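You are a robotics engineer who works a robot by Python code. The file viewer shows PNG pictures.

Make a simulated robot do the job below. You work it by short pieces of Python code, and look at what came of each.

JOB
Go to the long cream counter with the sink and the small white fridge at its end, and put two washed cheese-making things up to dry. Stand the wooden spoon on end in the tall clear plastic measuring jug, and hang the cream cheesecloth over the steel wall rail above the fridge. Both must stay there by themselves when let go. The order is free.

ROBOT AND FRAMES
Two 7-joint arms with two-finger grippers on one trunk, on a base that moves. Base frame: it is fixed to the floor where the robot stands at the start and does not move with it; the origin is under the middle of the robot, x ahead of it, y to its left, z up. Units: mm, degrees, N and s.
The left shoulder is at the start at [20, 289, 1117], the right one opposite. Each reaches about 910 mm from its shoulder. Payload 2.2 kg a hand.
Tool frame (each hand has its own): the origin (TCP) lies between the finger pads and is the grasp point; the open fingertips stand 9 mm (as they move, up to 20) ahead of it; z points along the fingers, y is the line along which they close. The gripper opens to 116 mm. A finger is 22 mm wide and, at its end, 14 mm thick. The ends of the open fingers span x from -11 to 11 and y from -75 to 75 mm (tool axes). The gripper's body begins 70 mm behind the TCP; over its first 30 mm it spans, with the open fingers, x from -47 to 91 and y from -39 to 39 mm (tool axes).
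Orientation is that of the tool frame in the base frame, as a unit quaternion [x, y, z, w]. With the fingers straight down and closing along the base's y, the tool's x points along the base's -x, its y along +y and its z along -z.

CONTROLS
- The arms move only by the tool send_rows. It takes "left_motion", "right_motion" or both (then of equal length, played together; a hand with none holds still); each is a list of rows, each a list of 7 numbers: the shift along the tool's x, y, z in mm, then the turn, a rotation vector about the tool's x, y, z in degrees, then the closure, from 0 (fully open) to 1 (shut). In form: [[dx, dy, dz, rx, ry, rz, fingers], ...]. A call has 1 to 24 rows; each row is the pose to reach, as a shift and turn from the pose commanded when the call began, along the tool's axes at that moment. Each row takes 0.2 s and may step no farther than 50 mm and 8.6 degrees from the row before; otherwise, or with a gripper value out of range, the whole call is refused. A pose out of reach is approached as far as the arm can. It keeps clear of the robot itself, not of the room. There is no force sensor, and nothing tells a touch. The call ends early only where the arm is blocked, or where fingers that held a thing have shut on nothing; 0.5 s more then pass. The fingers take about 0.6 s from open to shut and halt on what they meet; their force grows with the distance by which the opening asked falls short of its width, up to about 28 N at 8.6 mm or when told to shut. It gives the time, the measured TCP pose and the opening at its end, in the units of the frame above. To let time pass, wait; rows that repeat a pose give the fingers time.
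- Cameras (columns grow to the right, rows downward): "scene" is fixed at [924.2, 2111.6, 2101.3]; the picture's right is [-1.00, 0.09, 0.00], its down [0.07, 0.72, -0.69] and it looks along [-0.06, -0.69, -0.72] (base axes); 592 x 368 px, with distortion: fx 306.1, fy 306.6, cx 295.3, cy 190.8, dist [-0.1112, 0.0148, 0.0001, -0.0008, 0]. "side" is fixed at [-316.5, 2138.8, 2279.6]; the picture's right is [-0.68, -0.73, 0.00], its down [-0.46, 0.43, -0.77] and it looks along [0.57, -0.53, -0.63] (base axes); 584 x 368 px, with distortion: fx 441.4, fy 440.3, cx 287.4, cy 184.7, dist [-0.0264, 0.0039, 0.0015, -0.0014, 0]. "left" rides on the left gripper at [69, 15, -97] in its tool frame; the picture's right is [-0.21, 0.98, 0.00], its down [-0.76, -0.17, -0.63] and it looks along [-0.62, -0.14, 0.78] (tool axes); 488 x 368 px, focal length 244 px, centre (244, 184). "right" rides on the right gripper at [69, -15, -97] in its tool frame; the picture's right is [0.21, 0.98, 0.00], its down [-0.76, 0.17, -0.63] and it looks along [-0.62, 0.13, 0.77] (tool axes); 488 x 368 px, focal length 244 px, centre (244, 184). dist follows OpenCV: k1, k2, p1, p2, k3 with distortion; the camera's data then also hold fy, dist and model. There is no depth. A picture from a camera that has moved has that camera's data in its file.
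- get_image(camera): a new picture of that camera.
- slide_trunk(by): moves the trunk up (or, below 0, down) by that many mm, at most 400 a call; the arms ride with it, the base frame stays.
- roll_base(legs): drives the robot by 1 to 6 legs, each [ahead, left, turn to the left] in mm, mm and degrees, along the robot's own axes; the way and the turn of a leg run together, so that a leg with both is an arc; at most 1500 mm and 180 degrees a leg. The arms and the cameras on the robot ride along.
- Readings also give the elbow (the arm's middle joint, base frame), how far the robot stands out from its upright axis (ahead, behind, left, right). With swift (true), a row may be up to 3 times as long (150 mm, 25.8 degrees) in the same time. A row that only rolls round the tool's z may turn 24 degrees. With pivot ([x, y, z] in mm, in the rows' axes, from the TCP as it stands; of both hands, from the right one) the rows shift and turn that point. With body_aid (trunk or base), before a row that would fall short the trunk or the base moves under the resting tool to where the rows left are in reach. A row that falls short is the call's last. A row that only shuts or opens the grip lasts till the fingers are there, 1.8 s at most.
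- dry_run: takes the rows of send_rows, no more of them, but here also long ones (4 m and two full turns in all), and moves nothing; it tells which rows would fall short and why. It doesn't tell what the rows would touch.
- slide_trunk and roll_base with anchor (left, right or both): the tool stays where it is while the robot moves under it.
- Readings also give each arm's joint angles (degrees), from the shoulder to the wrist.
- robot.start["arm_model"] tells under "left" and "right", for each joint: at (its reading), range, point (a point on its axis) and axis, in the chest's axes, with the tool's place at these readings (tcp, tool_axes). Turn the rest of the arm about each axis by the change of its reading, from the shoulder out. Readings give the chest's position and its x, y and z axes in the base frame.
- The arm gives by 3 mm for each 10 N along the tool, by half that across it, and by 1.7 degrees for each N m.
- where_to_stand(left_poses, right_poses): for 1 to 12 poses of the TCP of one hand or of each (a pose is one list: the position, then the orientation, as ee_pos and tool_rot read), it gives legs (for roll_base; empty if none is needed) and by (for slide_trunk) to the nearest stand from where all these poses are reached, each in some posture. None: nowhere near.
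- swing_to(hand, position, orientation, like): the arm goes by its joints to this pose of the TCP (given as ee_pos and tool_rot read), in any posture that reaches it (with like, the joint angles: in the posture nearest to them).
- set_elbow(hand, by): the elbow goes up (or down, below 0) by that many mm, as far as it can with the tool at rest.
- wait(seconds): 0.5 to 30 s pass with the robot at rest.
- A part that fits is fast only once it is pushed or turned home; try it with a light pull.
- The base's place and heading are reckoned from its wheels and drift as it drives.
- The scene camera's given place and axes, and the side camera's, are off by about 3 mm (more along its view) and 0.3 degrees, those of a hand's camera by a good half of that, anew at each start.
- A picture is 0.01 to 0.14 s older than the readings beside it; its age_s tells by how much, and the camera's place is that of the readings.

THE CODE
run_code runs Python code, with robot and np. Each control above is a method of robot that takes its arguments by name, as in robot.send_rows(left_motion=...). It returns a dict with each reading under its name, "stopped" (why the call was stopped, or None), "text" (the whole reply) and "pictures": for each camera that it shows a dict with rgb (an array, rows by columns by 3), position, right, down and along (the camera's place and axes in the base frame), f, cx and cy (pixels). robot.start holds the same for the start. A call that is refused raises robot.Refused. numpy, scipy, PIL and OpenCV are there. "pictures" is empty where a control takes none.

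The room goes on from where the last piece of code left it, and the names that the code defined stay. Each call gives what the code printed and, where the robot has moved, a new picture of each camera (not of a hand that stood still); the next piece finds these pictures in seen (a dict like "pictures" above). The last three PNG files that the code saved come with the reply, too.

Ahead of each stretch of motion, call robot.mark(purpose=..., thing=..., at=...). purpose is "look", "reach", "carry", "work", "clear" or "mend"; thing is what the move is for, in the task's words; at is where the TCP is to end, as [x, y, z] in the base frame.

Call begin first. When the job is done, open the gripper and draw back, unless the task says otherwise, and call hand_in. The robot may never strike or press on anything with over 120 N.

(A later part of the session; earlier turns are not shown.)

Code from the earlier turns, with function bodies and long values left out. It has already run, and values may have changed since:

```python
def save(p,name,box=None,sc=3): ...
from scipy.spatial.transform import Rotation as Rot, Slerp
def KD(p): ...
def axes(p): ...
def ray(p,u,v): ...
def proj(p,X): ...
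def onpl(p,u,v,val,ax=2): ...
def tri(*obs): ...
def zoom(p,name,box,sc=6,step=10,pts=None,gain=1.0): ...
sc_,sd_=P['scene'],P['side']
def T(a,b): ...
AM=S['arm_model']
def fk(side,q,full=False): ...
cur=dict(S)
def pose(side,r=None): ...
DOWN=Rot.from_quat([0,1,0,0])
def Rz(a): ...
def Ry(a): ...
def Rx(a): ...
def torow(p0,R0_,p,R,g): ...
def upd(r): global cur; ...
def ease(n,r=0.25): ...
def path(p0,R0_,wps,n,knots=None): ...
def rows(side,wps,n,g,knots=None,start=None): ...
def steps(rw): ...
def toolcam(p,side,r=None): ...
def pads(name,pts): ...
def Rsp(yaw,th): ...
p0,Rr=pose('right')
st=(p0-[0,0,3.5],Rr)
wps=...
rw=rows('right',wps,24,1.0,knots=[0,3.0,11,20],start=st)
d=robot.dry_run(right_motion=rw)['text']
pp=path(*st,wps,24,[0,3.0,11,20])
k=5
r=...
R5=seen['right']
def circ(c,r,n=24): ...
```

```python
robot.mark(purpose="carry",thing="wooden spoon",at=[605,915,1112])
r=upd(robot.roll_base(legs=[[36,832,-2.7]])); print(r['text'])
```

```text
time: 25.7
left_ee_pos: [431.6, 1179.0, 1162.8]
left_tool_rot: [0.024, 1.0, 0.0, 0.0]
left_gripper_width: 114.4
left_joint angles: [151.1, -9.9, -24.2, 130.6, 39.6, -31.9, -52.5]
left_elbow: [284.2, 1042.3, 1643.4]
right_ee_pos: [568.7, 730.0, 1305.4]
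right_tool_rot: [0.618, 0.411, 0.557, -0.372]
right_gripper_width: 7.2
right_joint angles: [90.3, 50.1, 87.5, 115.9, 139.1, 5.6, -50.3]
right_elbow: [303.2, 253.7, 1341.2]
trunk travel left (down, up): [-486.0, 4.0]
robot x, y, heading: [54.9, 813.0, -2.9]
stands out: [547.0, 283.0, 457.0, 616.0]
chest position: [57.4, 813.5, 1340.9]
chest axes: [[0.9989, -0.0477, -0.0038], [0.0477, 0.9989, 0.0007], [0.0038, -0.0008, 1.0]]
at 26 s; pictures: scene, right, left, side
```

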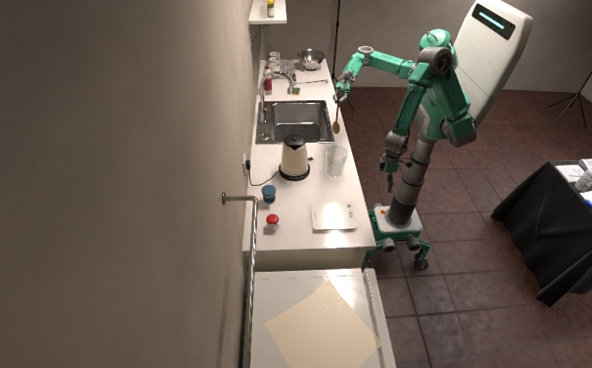

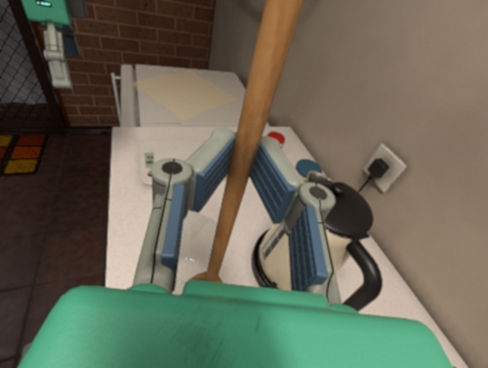

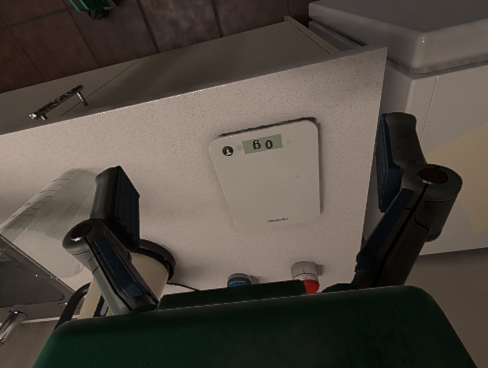

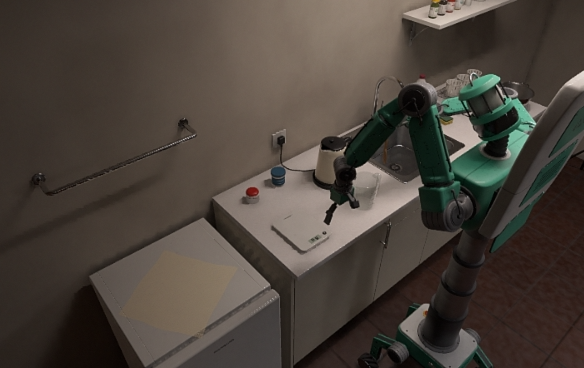

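```python
R6,L6,sc6,sd6=seen['right'],seen['left'],seen['scene'],seen['side']
print('counter corner',tri((R6,112,127),(L6,387.5,46.5)), onpl(L6,387.5,46.5,910),onpl(R6,112,127,910))
J=np.array([580,838.])
pts=np.r_[circ([*J,1058],57),circ([*J,910],47)]
t,R=pose('right')
sp=np.array([t+R.apply([x,0,12]) for x in (88,0,-140,-180,-217)])
zoom(R6,'a.png',(140,180,260,310),8,10,pts=np.r_[pts,sp])
zoom(L6,'b.png',(0,150,140,310),7,10,gain=1.5,pts=pts)
zoom(sc6,'c.png',(310,75,370,185),10,5,pts=np.r_[pts,sp])
print(sp)
```

```text
counter corner (array([ 469.1, 1358.5,  908.6]), [0.5, 0.5]) [ 468.2 1357.6  910. ] [ 469.7 1356.9  910. ]
[[ 576.9  749.3 1391.7]
 [ 573.3  741.  1304.2]
 [ 567.5  727.9 1164.9]
 [ 565.9  724.2 1125.1]
 [ 564.4  720.7 1088.3]]
at 26 s; pictures: a.png, b.png, c.png
```

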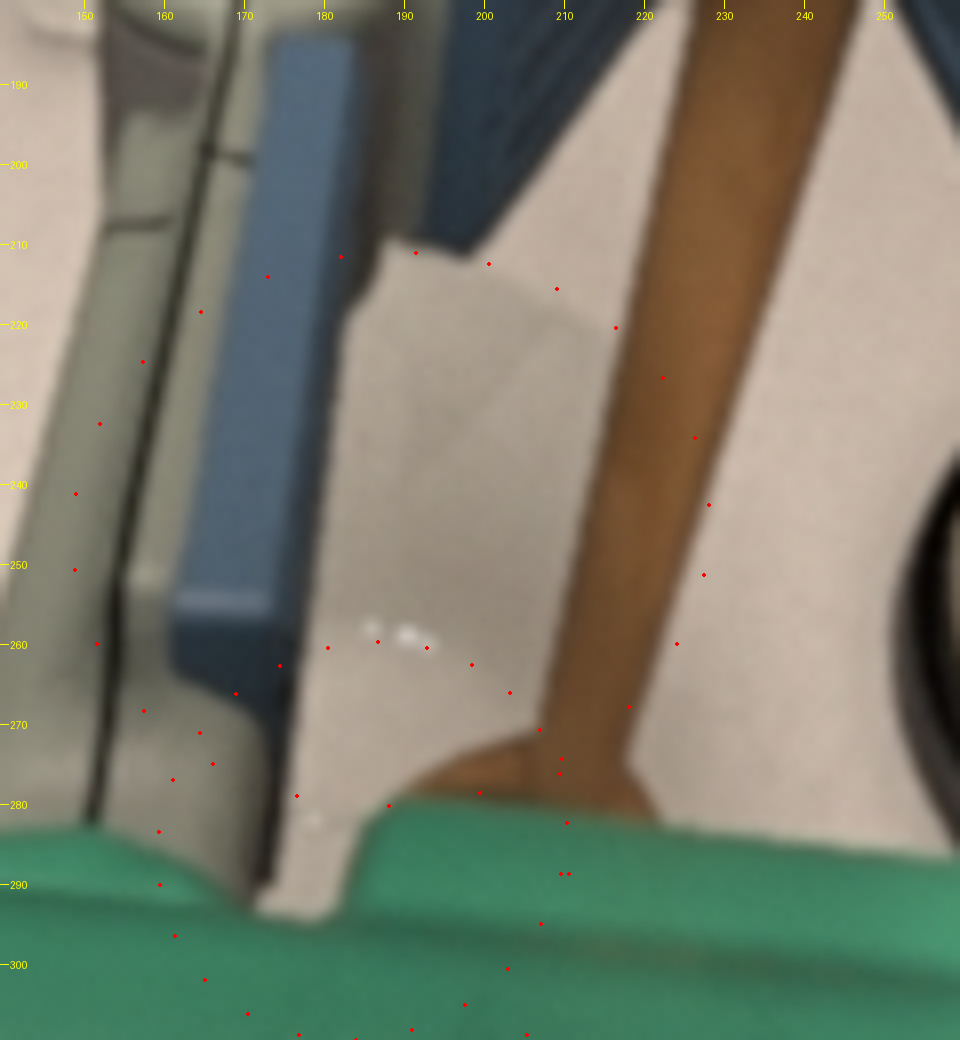

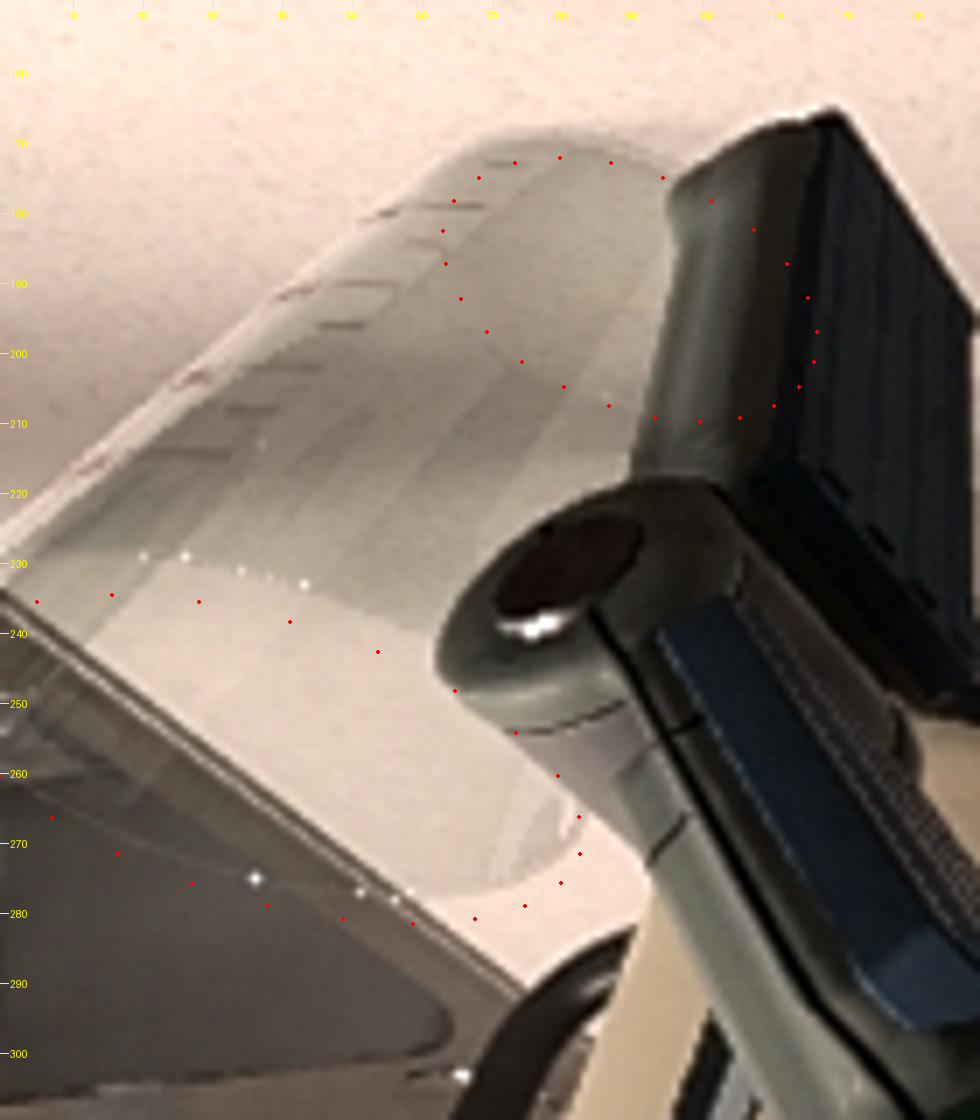

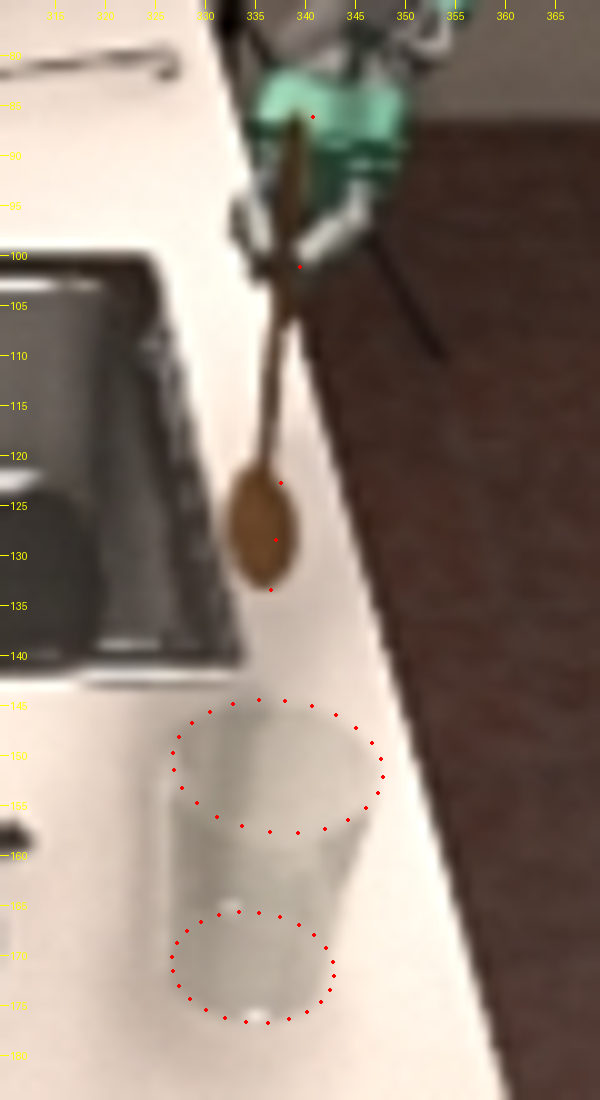

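```python
J=np.array([576,838.]); psi=62; u=np.array([np.cos(np.radians(psi)),np.sin(np.radians(psi))])
def spose(off,z,lean):
    R=Rsp(psi-180,90-lean); tip=np.array([*(J+off*u),z]); return tip-R.apply([-216,0,12]),R
wps=[spose(-8,1082,7),spose(-4,1005,13),spose(-10,915,22)]
print([w[0] for w in wps])
robot.mark(purpose="carry",thing="wooden spoon",at=[float(x) for x in wps[-1][0]])
pp=path(*pose('right'),wps,16,[0,3,5,8])
print(np.array([p+R.apply([-216,0,12]) for p,R in pp]))
rw=rows('right',wps,16,1.0,[0,3,5,8])
d=robot.dry_run(right_motion=rw)['text']; print(steps(rw),d)
if d.startswith('every'):
    r=upd(robot.send_rows(right_motion=rw)); print(r['text'])
    L7=robot.get_image(camera='left')['pictures']['left']; s7=robot.get_image(camera='scene')['pictures']['scene']
    zoom(L7,'b.png',(0,150,140,310),6,10,gain=1.5)
    zoom(s7,'c.png',(305,95,370,185),10,5,pts=np.r_[circ([584,827,1044],57),circ([584,827,901],47)])
```

```text
[array([ 579. ,  843.7, 1297.9]), array([ 591.4,  867. , 1218.2]), array([ 604.1,  890.8, 1119.8])]
[[ 564.6  729.6 1089.3]
 [ 565.1  745.7 1089.1]
 [ 566.   767.8 1088.6]
 [ 567.5  792.1 1087.4]
 [ 569.4  812.3 1085.5]
 [ 571.5  827.2 1083. ]
 [ 572.2  833.2 1075.1]
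 [ 573.   834.6 1050.5]
 [ 573.9  834.6 1020.6]
 [ 574.1  834.4  997.1]
 [ 573.9  834.   977. ]
 [ 573.5  833.2  958. ]
 [ 572.8  832.1  940.4]
 [ 572.2  830.8  927.5]
 [ 571.6  829.8  919.2]
 [ 571.3  829.2  915. ]]
(np.float64(31.7), np.float64(1.8)) every row is in reach
time: 29.9
left_ee_pos: [431.2, 1179.2, 1161.9]
left_tool_rot: [0.024, 1.0, -0.001, 0.0]
left_gripper_width: 114.4
left_joint angles: [151.2, -9.9, -24.1, 130.7, 39.6, -31.8, -52.6]
left_elbow: [283.8, 1043.7, 1646.2]
right_ee_pos: [602.6, 891.7, 1118.7]
right_tool_rot: [0.71, 0.428, 0.479, -0.287]
right_gripper_width: 7.2
right_joint angles: [101.1, 11.4, 52.6, 97.3, 145.3, -18.9, -40.1]
right_elbow: [415.1, 461.1, 1396.2]
right joints allow a turn about the tool's z of: [240.0, -140.0]
trunk travel left (down, up): [-486.0, 4.0]
robot x, y, heading: [54.9, 812.7, -2.9]
stands out: [572.0, 283.0, 459.0, 408.0]
chest position: [58.7, 815.6, 1341.2]
chest axes: [[0.9989, -0.0477, -0.0042], [0.0477, 0.9989, -0.0009], [0.0042, 0.0007, 1.0]]
at 30 s; pictures: scene, right, side, b.png, c.png
```

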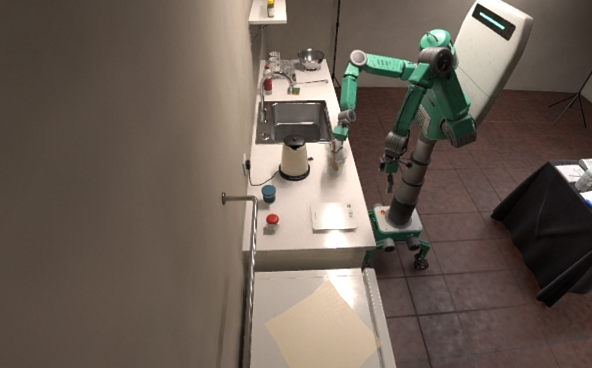

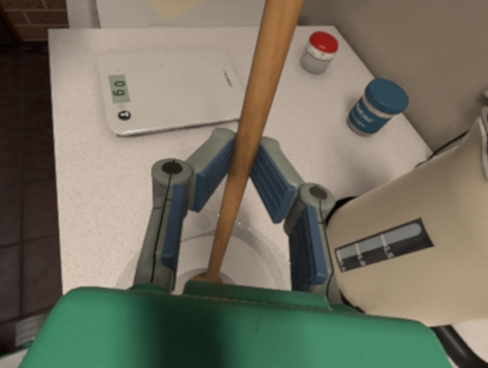

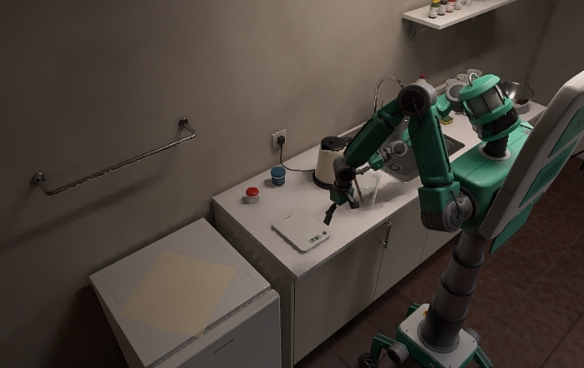

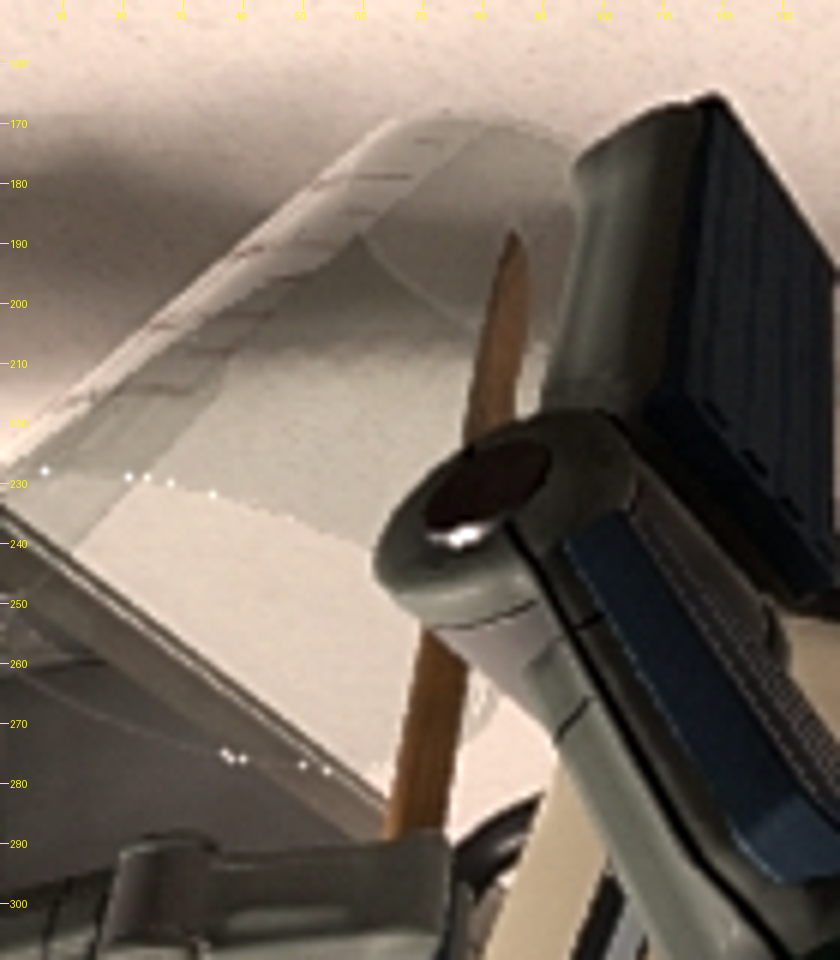

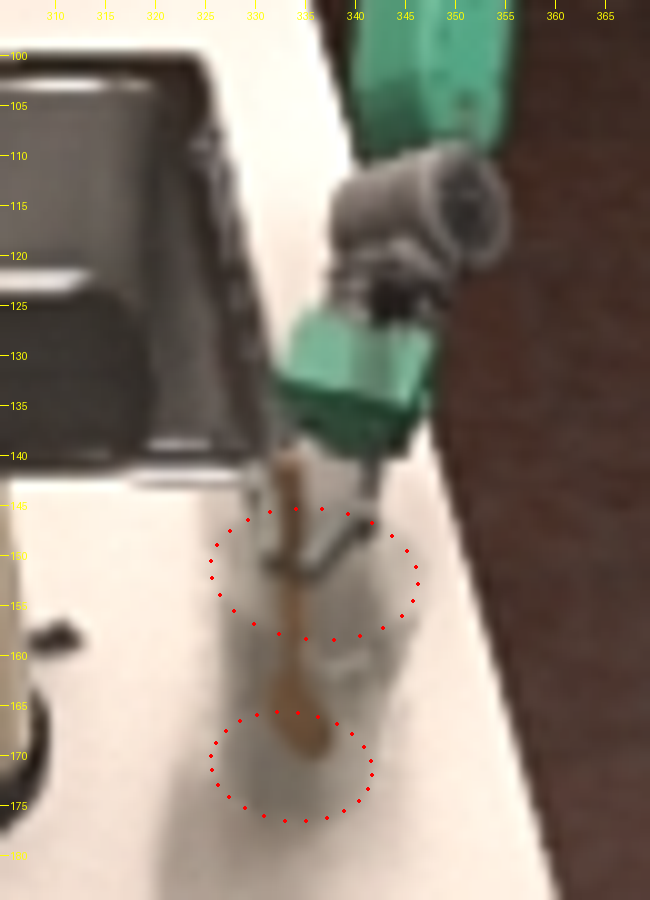

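```python
print(onpl(L7,85,188,828,1))
t,R=pose('right')
robot.mark(purpose="clear",thing="wooden spoon",at=[470,660,1180])
rw=[[0,0,0,0,0,0,.72],[0,0,-6,0,0,0,.6],[0,0,-22,0,0,0,.5],[0,0,-48,0,0,0,.45],[0,0,-70,0,0,0,.45]]
r=upd(robot.send_rows(right_motion=rw)); print(r['text'])
L8=robot.get_image(camera='left')['pictures']['left']; s8=robot.get_image(camera='scene')['pictures']['scene']
zoom(L8,'b.png',(0,150,140,340),5,10,gain=1.5)
zoom(s8,'c.png',(305,95,370,185),10,5,pts=np.r_[circ([584,827,1044],57),circ([584,827,901],47)])
```

```text
[573.7 828.  901.5]
time: 32.2
left_ee_pos: [431.3, 1179.0, 1161.4]
left_tool_rot: [0.024, 1.0, -0.001, 0.0]
left_gripper_width: 114.4
left_joint angles: [151.1, -9.9, -24.1, 130.7, 39.7, -31.8, -52.6]
left_elbow: [283.8, 1043.7, 1646.2]
right_ee_pos: [572.8, 832.9, 1147.2]
right_tool_rot: [0.711, 0.426, 0.479, -0.289]
right_gripper_width: 62.3
right_joint angles: [106.6, 21.0, 50.5, 109.6, 145.1, -20.2, -41.7]
right_elbow: [393.4, 400.6, 1422.4]
right joints allow a turn about the tool's z of: [240.0, -160.0]
trunk travel left (down, up): [-486.0, 4.0]
robot x, y, heading: [54.8, 812.8, -2.9]
stands out: [567.0, 283.0, 459.0, 472.0]
chest position: [58.7, 814.1, 1341.8]
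chest axes: [[0.9989, -0.0477, -0.0042], [0.0477, 0.9989, -0.0004], [0.0042, 0.0002, 1.0]]
at 32 s; pictures: scene, right, side, b.png, c.png
```

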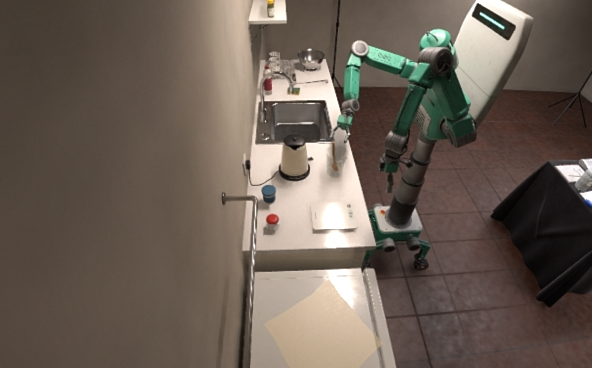

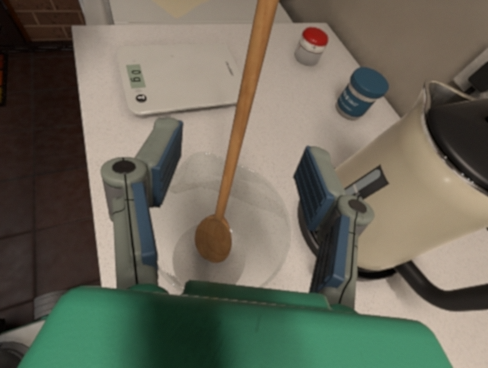

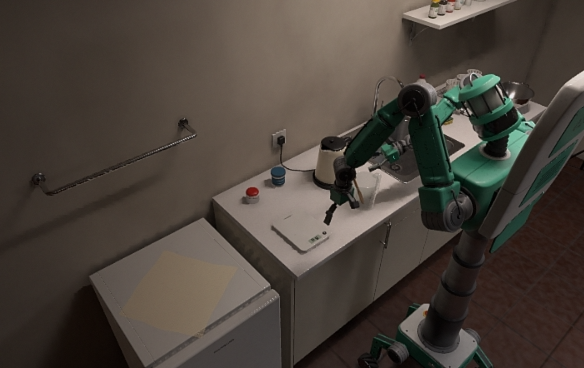

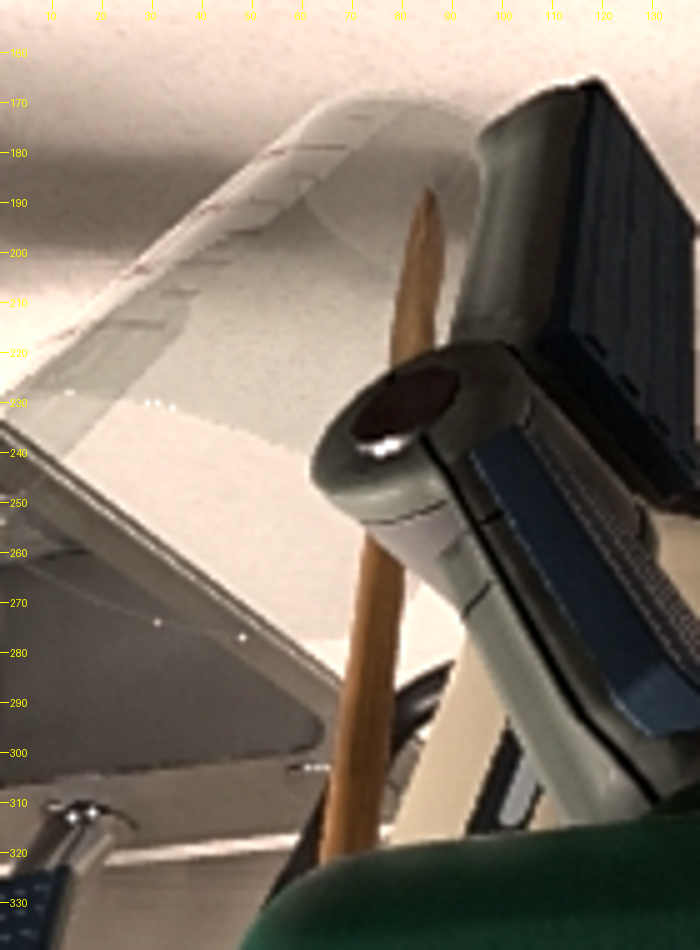

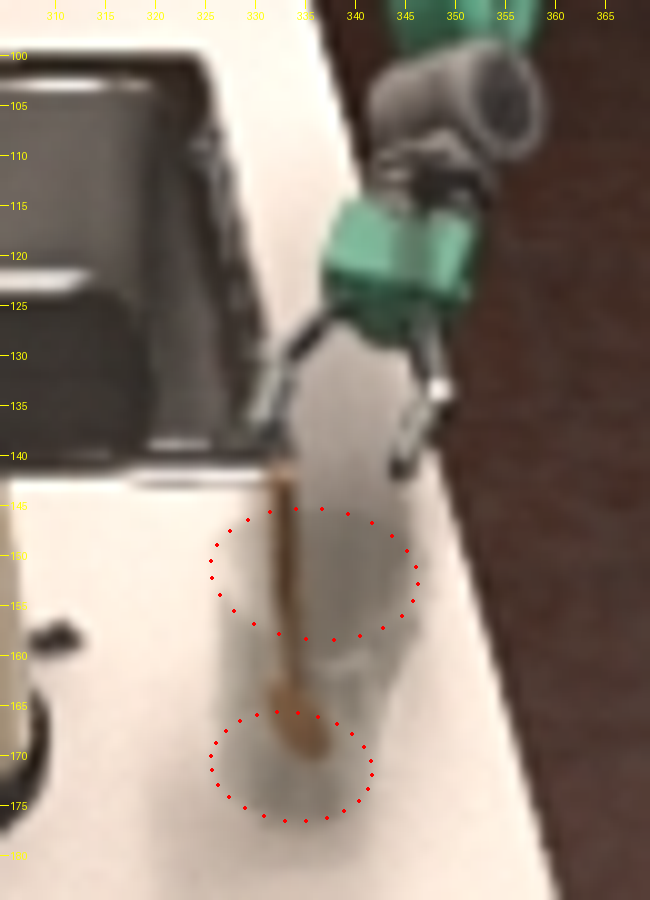

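```python
H=-2.8; RH=Rz(H)
def nt(p): return RH.inv().apply(p)
def W(n,t,z): return RH.apply([n,t,z])
off=np.array([-9,5,8])
for nm,p in dict(c1=[716,1470,845],c2=[1012,1647,845],c3=[548,1769,842],c4=[841,1941,843],r1=[997.6,1412.4,1344.7],r2=[1023.1,1966.6,1345],w1=[1102,1403,1348],w2=[1130.6,1964.7,1346],door=[497.7,1432.8,843],cb=[1098.8,1321,900]).items(): print(nm,nt(p+off))
print('fridge far corner',nt(onpl(R6,121,65,851)),'handle',nt(tri((R6,112.5,73),(R5,132.5,23.5))[0]))
bx,by,bh=cur['robot x, y, heading']; B=np.array([bx,by,0]); RB=Rz(bh)
bn,bt=118,1695
def rel(n,t,z,R): return (B+RB.apply([n-bn,t-bt,z]),RB*R)
def Rc(yaw,pitch): # pitch 0 = fingers down, 90 = ahead
    return Rz(yaw)*Ry(-pitch)*Rz(-90)*DOWN
seqR=[rel(530,1560,1180,Rc(33,0)),rel(660,1568,870,Rc(33,0)),rel(700,1575,1250,Rc(15,40)),rel(800,1590,1640,Rc(0,90)),rel(950,1590,1650,Rc(0,98)),rel(950,1590,1460,Rc(0,80)),rel(830,1590,1340,Rc(0,60))]
seqL=[rel(490,1900,1100,Rc(33,0)),rel(515,1800,870,Rc(33,0)),rel(630,1840,1250,Rc(15,40)),rel(800,1860,1640,Rc(0,90)),rel(950,1860,1650,Rc(0,98)),rel(950,1860,1460,Rc(0,80)),rel(830,1860,1340,Rc(0,60))]
print(robot.dry_run(right_motion=[torow(*pose('right'),p,R,.5) for p,R in seqR],left_motion=[torow(*pose('left'),p,R,.5) for p,R in seqL])['text'])
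def simik(side,seq,q0=None,r=None):
    r=r or cur
    q=np.array(q0 if q0 is not None else r[side+'_joint angles'],float); C=np.array(r['chest position']); A=np.array(r['chest axes'])
    rg=np.array(AM[side]['range']); p0,R0_=pose(side,r)
    for p1,R1_ in seq:
        sl=Slerp([0,1],Rot.concatenate([R0_,R1_])); mx=0
        for s in np.linspace(0,1,25)[1:]:
            pt=A@(p0+(p1-p0)*s-C); Rt=A@sl(s).as_matrix(); qp=q.copy()
            for it in range(4):
                def err(q):
                    p,R=fk(side,q); return np.r_[pt-p,Rot.from_matrix(Rt@R.T).as_rotvec()*300]
                e=err(q); Jm=np.array([(e-err(q+np.eye(7)[i]*.01))/.01 for i in range(7)]).T
                q=np.clip(q+Jm.T@np.linalg.solve(Jm@Jm.T+0.05*np.eye(6),e),rg[:,0],rg[:,1])
            mx=max(mx,np.abs(q-qp).max())
        print(side,q,'err',np.linalg.norm(err(q)).round(1),'elbow',fk(side,q,True)[2][3],round(mx,1)); p0,R0_=p1,R1_
simik('right',seqR); simik('left',seqL)
```

```text
c1 [ 634.1 1507.8  853. ]
c2 [ 921.1 1699.   853. ]
c3 [ 451.7 1798.2  850. ]
c4 [ 735.9 1984.3  851. ]
r1 [ 918.2 1464.  1352.7]
r2 [ 916.6 2018.8 1353. ]
w1 [1022.9 1459.7 1356. ]
w2 [1024.  2022.1 1354. ]
door [ 417.9 1460.   851. ]
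cb [1023.7 1377.7  908. ]
fridge far corner [ 418.4 1970.7  851. ] handle [ 380.7 1936.2  825.4]
every row is in reach
right [139.4  14.5  39.4 116.5 130.9  47.9 -59.7] err 0.0 elbow [ 266.9 -361.8  256.9] 3.5
right [ 92.9   1.8  31.1  71.1 122.   37.6 -71.2] err 0.0 elbow [ 381.7 -284.8   -6.7] 3.3
right [151.2  -8.2  15.  109.2 118.1   1.9 -26.6] err 0.0 elbow [ 215.2 -230.3  301.6] 3.4
right [164.  -23.  -11.4  83.  160.2  -6.7 -35.4] err 104.5 elbow [ 138.  -153.5  317.3] 3.6
right [127.9 -23.  -32.   31.4 162.3   6.5 -33.4] err 11.5 elbow [ 301.6 -162.9  190.9] 4.7
right [129.7 -23.  -22.4  55.5 158.7  -0.1 -32.9] err 76.6 elbow [ 295.9 -158.6  196.4] 2.2
right [145.6 -23.   -2.5  87.1 162.7  -0.9 -44.3] err 47.5 elbow [ 230.9 -149.   261. ] 2.0
left [146.6 -16.1   6.5 128.   31.  -19.  -72.3] err 0.0 elbow [233.6 182.7 275.9] 1.5
left [107.5 -23.    5.1 100.5  33.   -5.7 -61.9] err 34.8 elbow [344.2 142.5  72.7] 1.7
left [164.8 -23.   11.8 119.   -4.2  -6.2 -42.2] err 48.6 elbow [132.1 139.  314.5] 2.8
left [164.7 -23.   -8.6  85.4 -13.2   9.7 -51.3] err 14.1 elbow [134.3 149.2 318.3] 2.6
left [132.1 -20.1 -26.8  40.1  -1.7   1.3 -55.2] err 0.0 elbow [291.7 175.3 213.8] 3.3
left [132.  -21.4 -16.4  59.4  -5.8   4.5 -57.4] err 0.0 elbow [290.1 162.3 208.5] 1.5
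left [145.9 -20.7  -2.1  90.6 -10.2   4.6 -59.1] err 0.0 elbow [232.7 159.6 266.7] 1.8
at 32 s; pictures: scene, side
```

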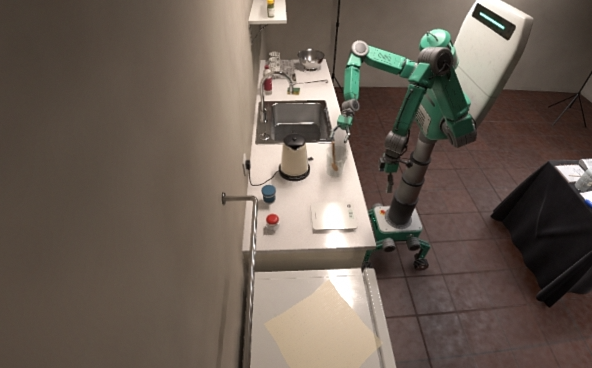

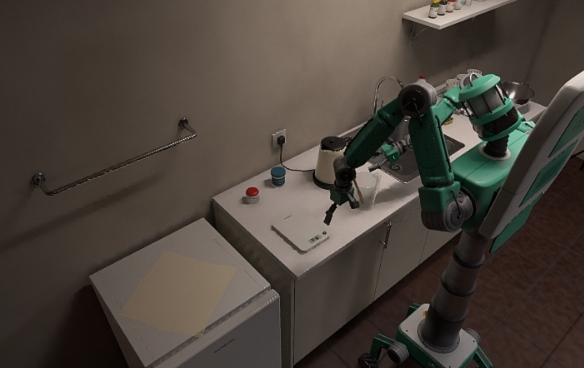

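```python
print('base leg top',T((400.5,169),(547,309)),'base top',T((393,154),(543,278)))
print('handle seen down to',nt(onpl(R6,120.5,126,1915,1)))
rr=rows('right',[seqR[0]],14,.45); rl=rows('left',[seqL[0]],14,list(np.linspace(.05,.45,9))+[.45]*5)
d=robot.dry_run(right_motion=rr,left_motion=rl)['text']; print(steps(rr),steps(rl),d)
if d.startswith('every'):
    robot.mark(purpose="reach",thing="cheesecloth",at=[737,1533,870])
    r=upd(robot.send_rows(right_motion=rr,left_motion=rl)); print(r['text'])
```

```text
base leg top (array([-240.8,  113.6,  217.2]), [4.7, 4.7]) base top (array([-146.1,   72.2,  366.9]), [3.0, 3.0])
handle seen down to [ 377.2 1935.7  539. ]
(np.float64(18.5), np.float64(7.6)) (np.float64(16.6), np.float64(5.0)) every row is in reach
time: 36.2
left_ee_pos: [435.7, 999.2, 1101.1]
left_tool_rot: [0.499, 0.866, 0.002, -0.002]
left_gripper_width: 62.9
left_joint angles: [147.6, -16.5, 6.7, 128.5, 31.1, -19.4, -72.1]
left_elbow: [292.0, 983.3, 1620.4]
right_ee_pos: [457.8, 657.5, 1179.7]
right_tool_rot: [0.498, 0.867, 0.001, -0.001]
right_gripper_width: 62.3
right_joint angles: [137.2, 17.7, 42.9, 117.2, 126.4, 51.1, -56.2]
right_elbow: [310.3, 420.8, 1585.5]
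left joints allow a turn about the tool's z of: [190.0, -10.0]
right joints allow a turn about the tool's z of: [260.0, -130.0]
trunk travel left (down, up): [-486.0, 4.0]
robot x, y, heading: [54.9, 812.7, -2.9]
stands out: [465.0, 283.0, 359.0, 455.0]
chest position: [58.1, 813.1, 1341.2]
chest axes: [[0.9989, -0.0478, -0.0036], [0.0478, 0.9989, 0.0005], [0.0036, -0.0007, 1.0]]
at 36 s; pictures: scene, right, left, side
```

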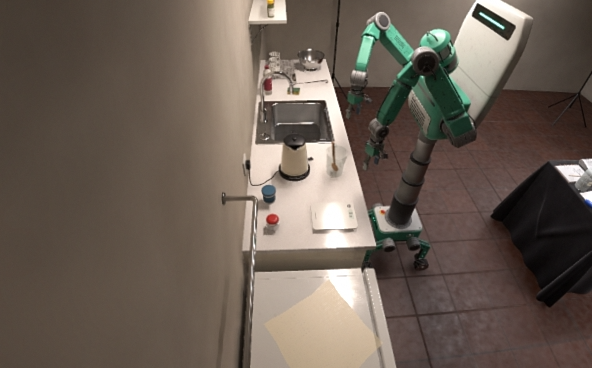

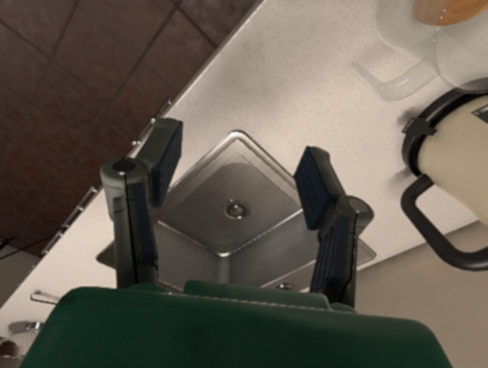

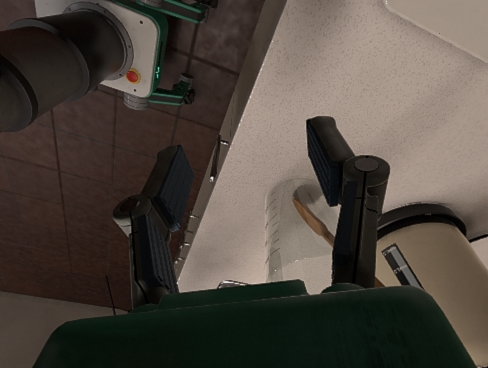

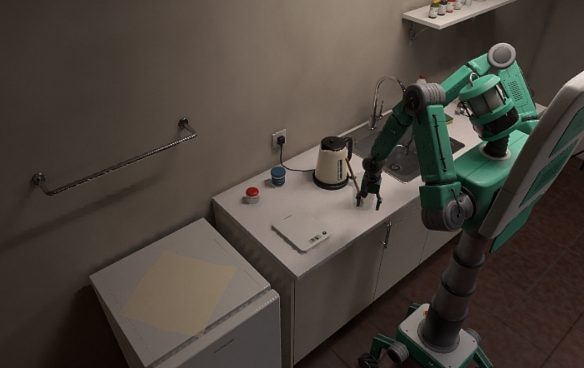

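```python
r=upd(robot.roll_base(legs=[[92,888,0]])); print(r['text'])
print(nt([*cur['robot x, y, heading'][:2],0]))
```

```text
time: 41.9
left_ee_pos: [568.4, 1891.3, 1101.4]
left_tool_rot: [0.5, 0.866, 0.001, -0.003]
left_gripper_width: 62.9
left_joint angles: [147.3, -14.1, 8.1, 128.5, 23.1, -18.2, -64.6]
left_elbow: [430.3, 1890.6, 1620.6]
right_ee_pos: [590.9, 1549.2, 1180.1]
right_tool_rot: [0.499, 0.867, 0.001, -0.001]
right_gripper_width: 62.3
right_joint angles: [137.2, 17.8, 42.9, 117.1, 126.4, 51.1, -56.3]
right_elbow: [442.5, 1317.3, 1585.5]
trunk travel left (down, up): [-485.0, 5.0]
robot x, y, heading: [185.8, 1707.0, -2.6]
stands out: [466.0, 284.0, 357.0, 456.0]
chest position: [189.2, 1705.3, 1341.4]
chest axes: [[0.9988, -0.0489, -0.0036], [0.0489, 0.9988, 0.0008], [0.0036, -0.001, 1.0]]
[ 102.2 1714.     0. ]
at 42 s; pictures: scene, right, left, side
```

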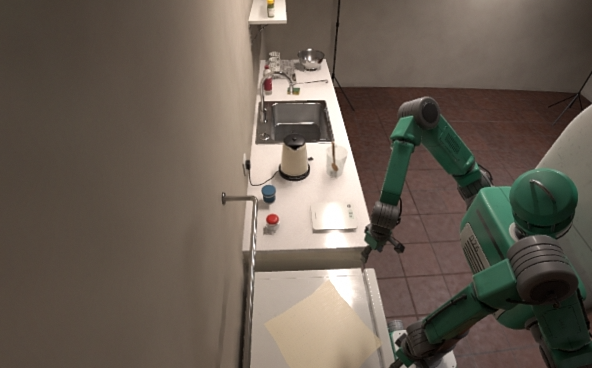

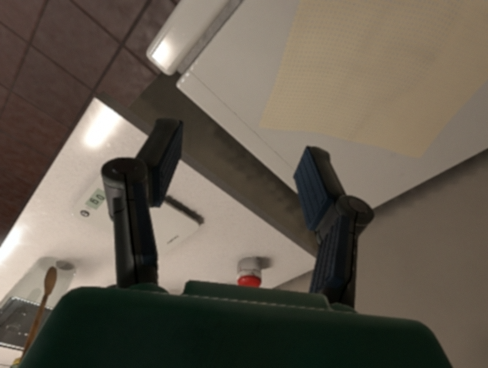

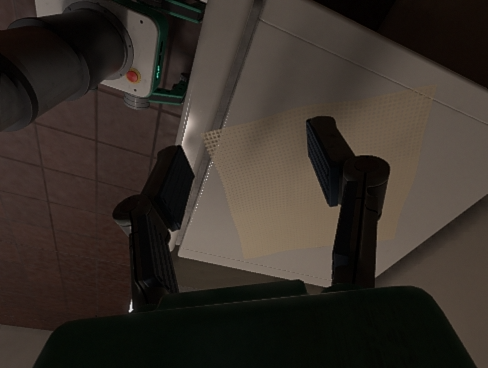

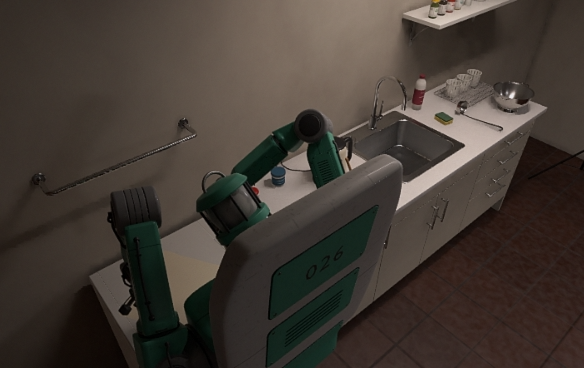

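```python
R9,L9,sc9=seen['right'],seen['left'],seen['scene']
C=np.array([W(634.1,1507.8,853),W(921.1,1699,853),W(451.7,1798.2,850),W(735.9,1984.3,851)])
zoom(R9,'a.png',(80,0,488,300),3,20,pts=np.r_[C,[[469.1,1358.5,908.6],W(1023.7,1377.7,908)]],gain=1.4)
zoom(L9,'b.png',(160,40,470,300),4,10,pts=C,gain=2.4)
```

```text
at 42 s; pictures: a.png, b.png
```

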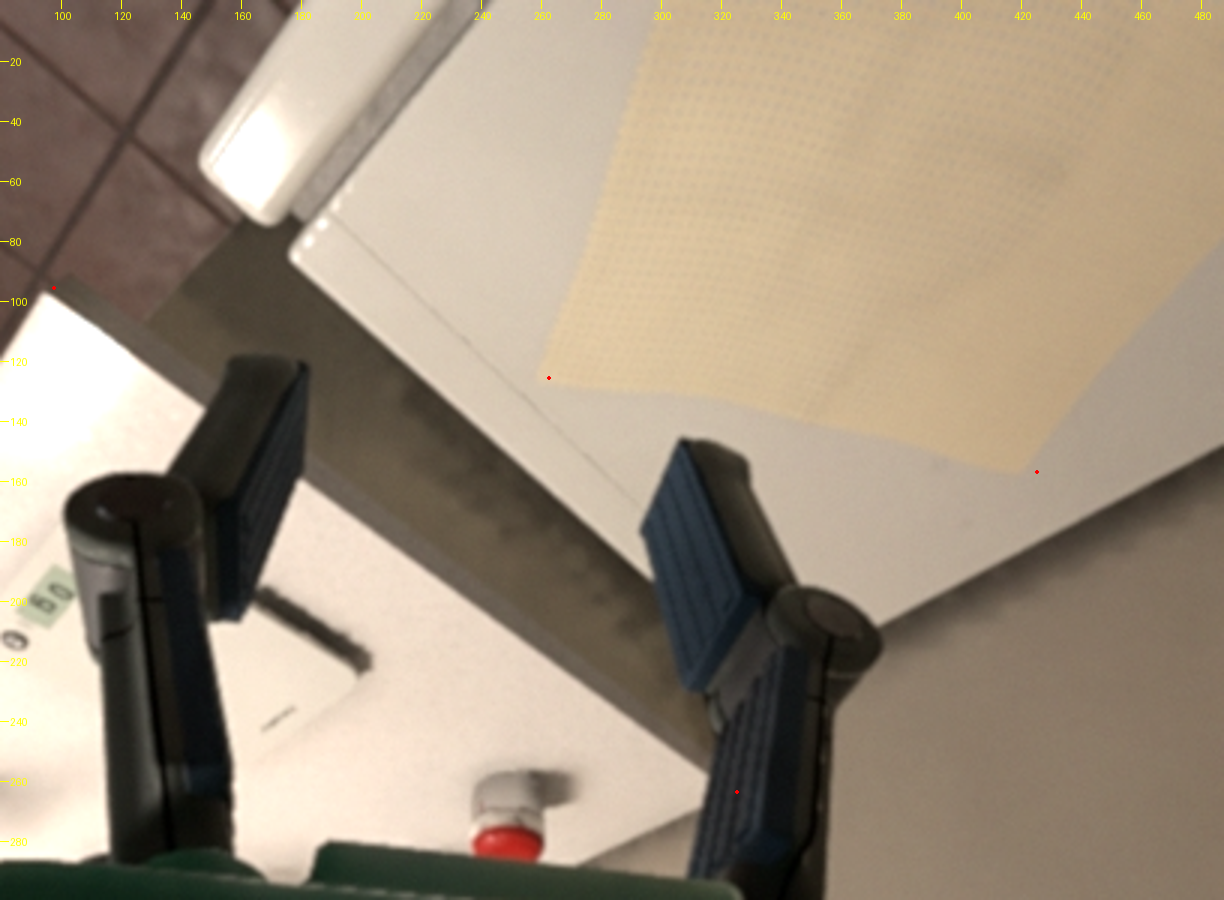

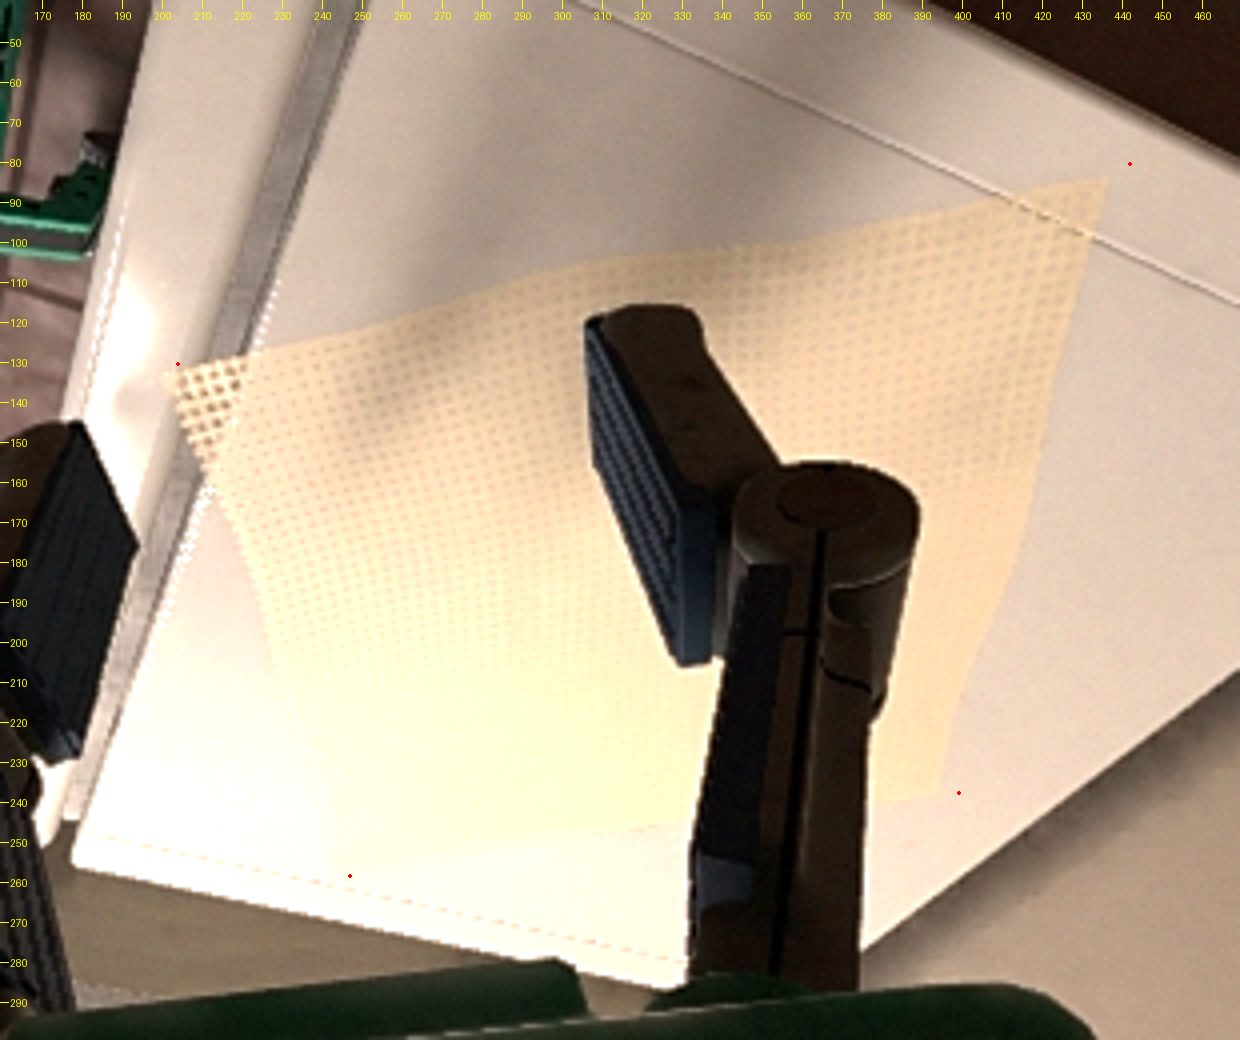

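```python
c1,e1=tri((R9,258,126.5),(L9,243,257.5)); c2,e2=tri((R9,420.5,157.5),(L9,394.3,238))
fc,e3=tri((R9,176,85.5),(L9,177.5,255))
print(nt(c1),e1,nt(c2),e2,nt(fc),e3)
zc=850
c3=onpl(L9,200.3,132.5,zc); c4=onpl(L9,436.5,83,zc); c1=onpl(R9,258,126.5,zc); c2=onpl(R9,420.5,157.5,zc)
print(nt(c1),nt(c2),nt(c3),nt(c4))
print('door front',nt(onpl(L9,196,42,845)),nt(onpl(R9,146,52,845)),'body front',nt(onpl(L9,252,42,zc)),nt(onpl(L9,222,128,zc)),nt(onpl(R9,176,85.5,zc)))
print('back edge',nt(onpl(R9,487,148.5,zc)),nt(onpl(R9,372,208,zc)),nt(onpl(L9,469,207,zc)))
print('wall',nt(onpl(R9,312,267,909)),nt(onpl(R9,274,287,909)))
zoom(L9,'b.png',(160,40,470,300),4,10,pts=[c1,c2,c3,c4],gain=1.5)
```

```text
[ 630.  1498.5  846.3] [2.6, 2.6] [ 916.9 1691.7  850.3] [1.3, 1.3] [ 476.9 1448.7  843.1] [1.6, 1.6]
[ 631.3 1499.6  850. ] [ 919.2 1692.1  850. ] [ 447.3 1793.   850. ] [ 732.4 1979.   850. ]
door front [ 411.5 1911.   845. ] [ 414.9 1458.4  845. ] body front [ 477.4 1936.4  850. ] [ 476.8 1812.2  850. ] [ 478.3 1451.6  850. ]
back edge [ 991.3 1795.7  850. ] [ 987.2 1552.1  850. ] [ 985.1 1820.8  850. ]
wall [1011.6 1343.9  909. ] [1020.8 1203.   909. ]
at 42 s; pictures: b.png
```

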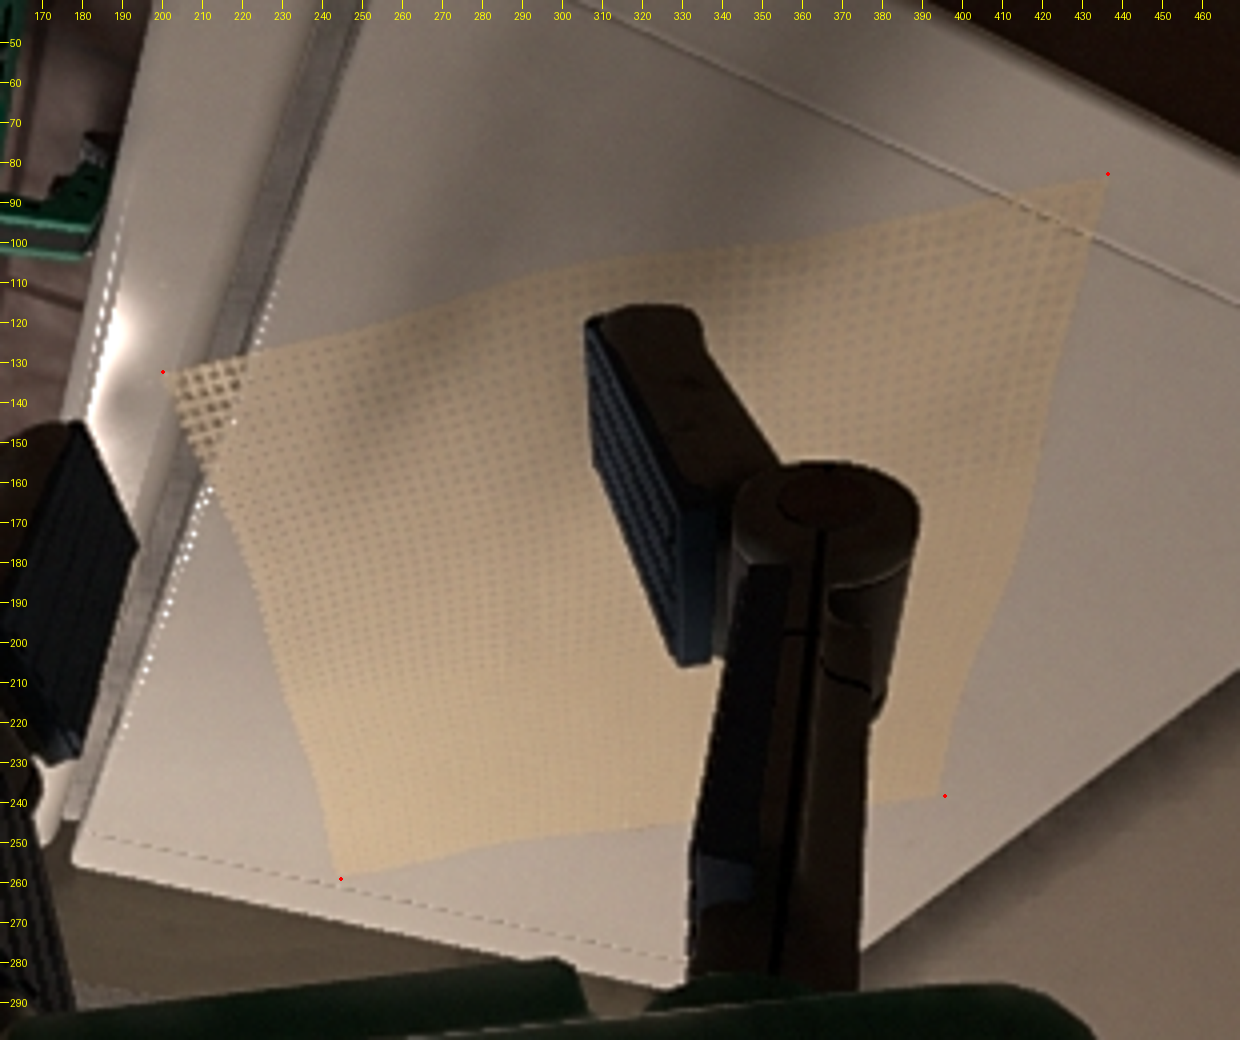

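```python
e=(c3-c1)/np.linalg.norm(c3-c1); f=np.array([e[1],-e[0],0])
yawc=np.degrees(np.arctan2(f[1],f[0]))-H; print(yawc)
gR=c1+45*e+62*f; gL=c3-45*e+62*f
Rp=RH*Rc(yawc,0)
def Z(p,z): return np.array([p[0],p[1],z],float)
rr=rows('right',[(Z(gR,950),Rp),(Z(gR,884),Rp)],12,.45); rl=rows('left',[(Z(gL,935),Rp),(Z(gL,884),Rp)],12,.45)
def wp(n,t,z,R): return (W(n,t,z),RH*R)
restR=[(Z(gR,868),Rp),wp(700,1590,1250,Rc(15,40)),wp(800,1600,1630,Rc(0,90)),wp(955,1600,1650,Rc(0,100)),wp(950,1600,1460,Rc(0,80)),wp(830,1600,1340,Rc(0,60))]
restL=[(Z(gL,868),Rp),wp(635,1835,1250,Rc(15,40)),wp(800,1850,1630,Rc(0,90)),wp(955,1850,1650,Rc(0,100)),wp(950,1850,1460,Rc(0,80)),wp(830,1850,1340,Rc(0,60))]
print(robot.dry_run(right_motion=[torow(*pose('right'),p,R,.5) for p,R in restR],left_motion=[torow(*pose('left'),p,R,.5) for p,R in restL])['text'])
d=robot.dry_run(right_motion=rr,left_motion=rl)['text']; print(steps(rr),steps(rl),d)
if d.startswith('every'):
    robot.mark(purpose="reach",thing="cheesecloth",at=[float(x) for x in Z(gR,868)])
    r=upd(robot.send_rows(right_motion=rr,left_motion=rl)); print(r['text'])
```

```text
32.09425254527198
right hand would fall short: row 4 (row 4: the arm is stretched; short by 3.0 mm and 0.0 degrees; another posture of the arm reaches the last pose; with body_aid the robot looks for a place from which the rows are in reach)
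(np.float64(37.6), np.float64(0.1)) (np.float64(31.0), np.float64(0.1)) every row is in reach
time: 47.1
left_ee_pos: [611.6, 1762.3, 883.5]
left_tool_rot: [0.504, 0.864, -0.001, 0.0]
left_gripper_width: 62.9
left_joint angles: [104.1, -10.5, 24.1, 96.1, -68.9, -22.4, 25.8]
left_elbow: [564.3, 1898.3, 1400.7]
right_ee_pos: [735.9, 1536.1, 884.8]
right_tool_rot: [0.506, 0.863, -0.001, 0.001]
right_gripper_width: 62.3
right_joint angles: [93.5, 5.9, 35.5, 71.4, 117.8, 41.4, -70.9]
right_elbow: [555.5, 1383.7, 1337.2]
left joints allow a turn about the tool's z of: [200.0, -110.0]
right joints allow a turn about the tool's z of: [270.0, -100.0]
trunk travel left (down, up): [-485.0, 5.0]
robot x, y, heading: [185.8, 1707.2, -2.6]
stands out: [618.0, 284.0, 354.0, 387.0]
chest position: [192.1, 1706.2, 1339.8]
chest axes: [[0.9988, -0.0489, -0.005], [0.0489, 0.9988, 0.0007], [0.0049, -0.001, 1.0]]
at 47 s; pictures: scene, right, left, side
```

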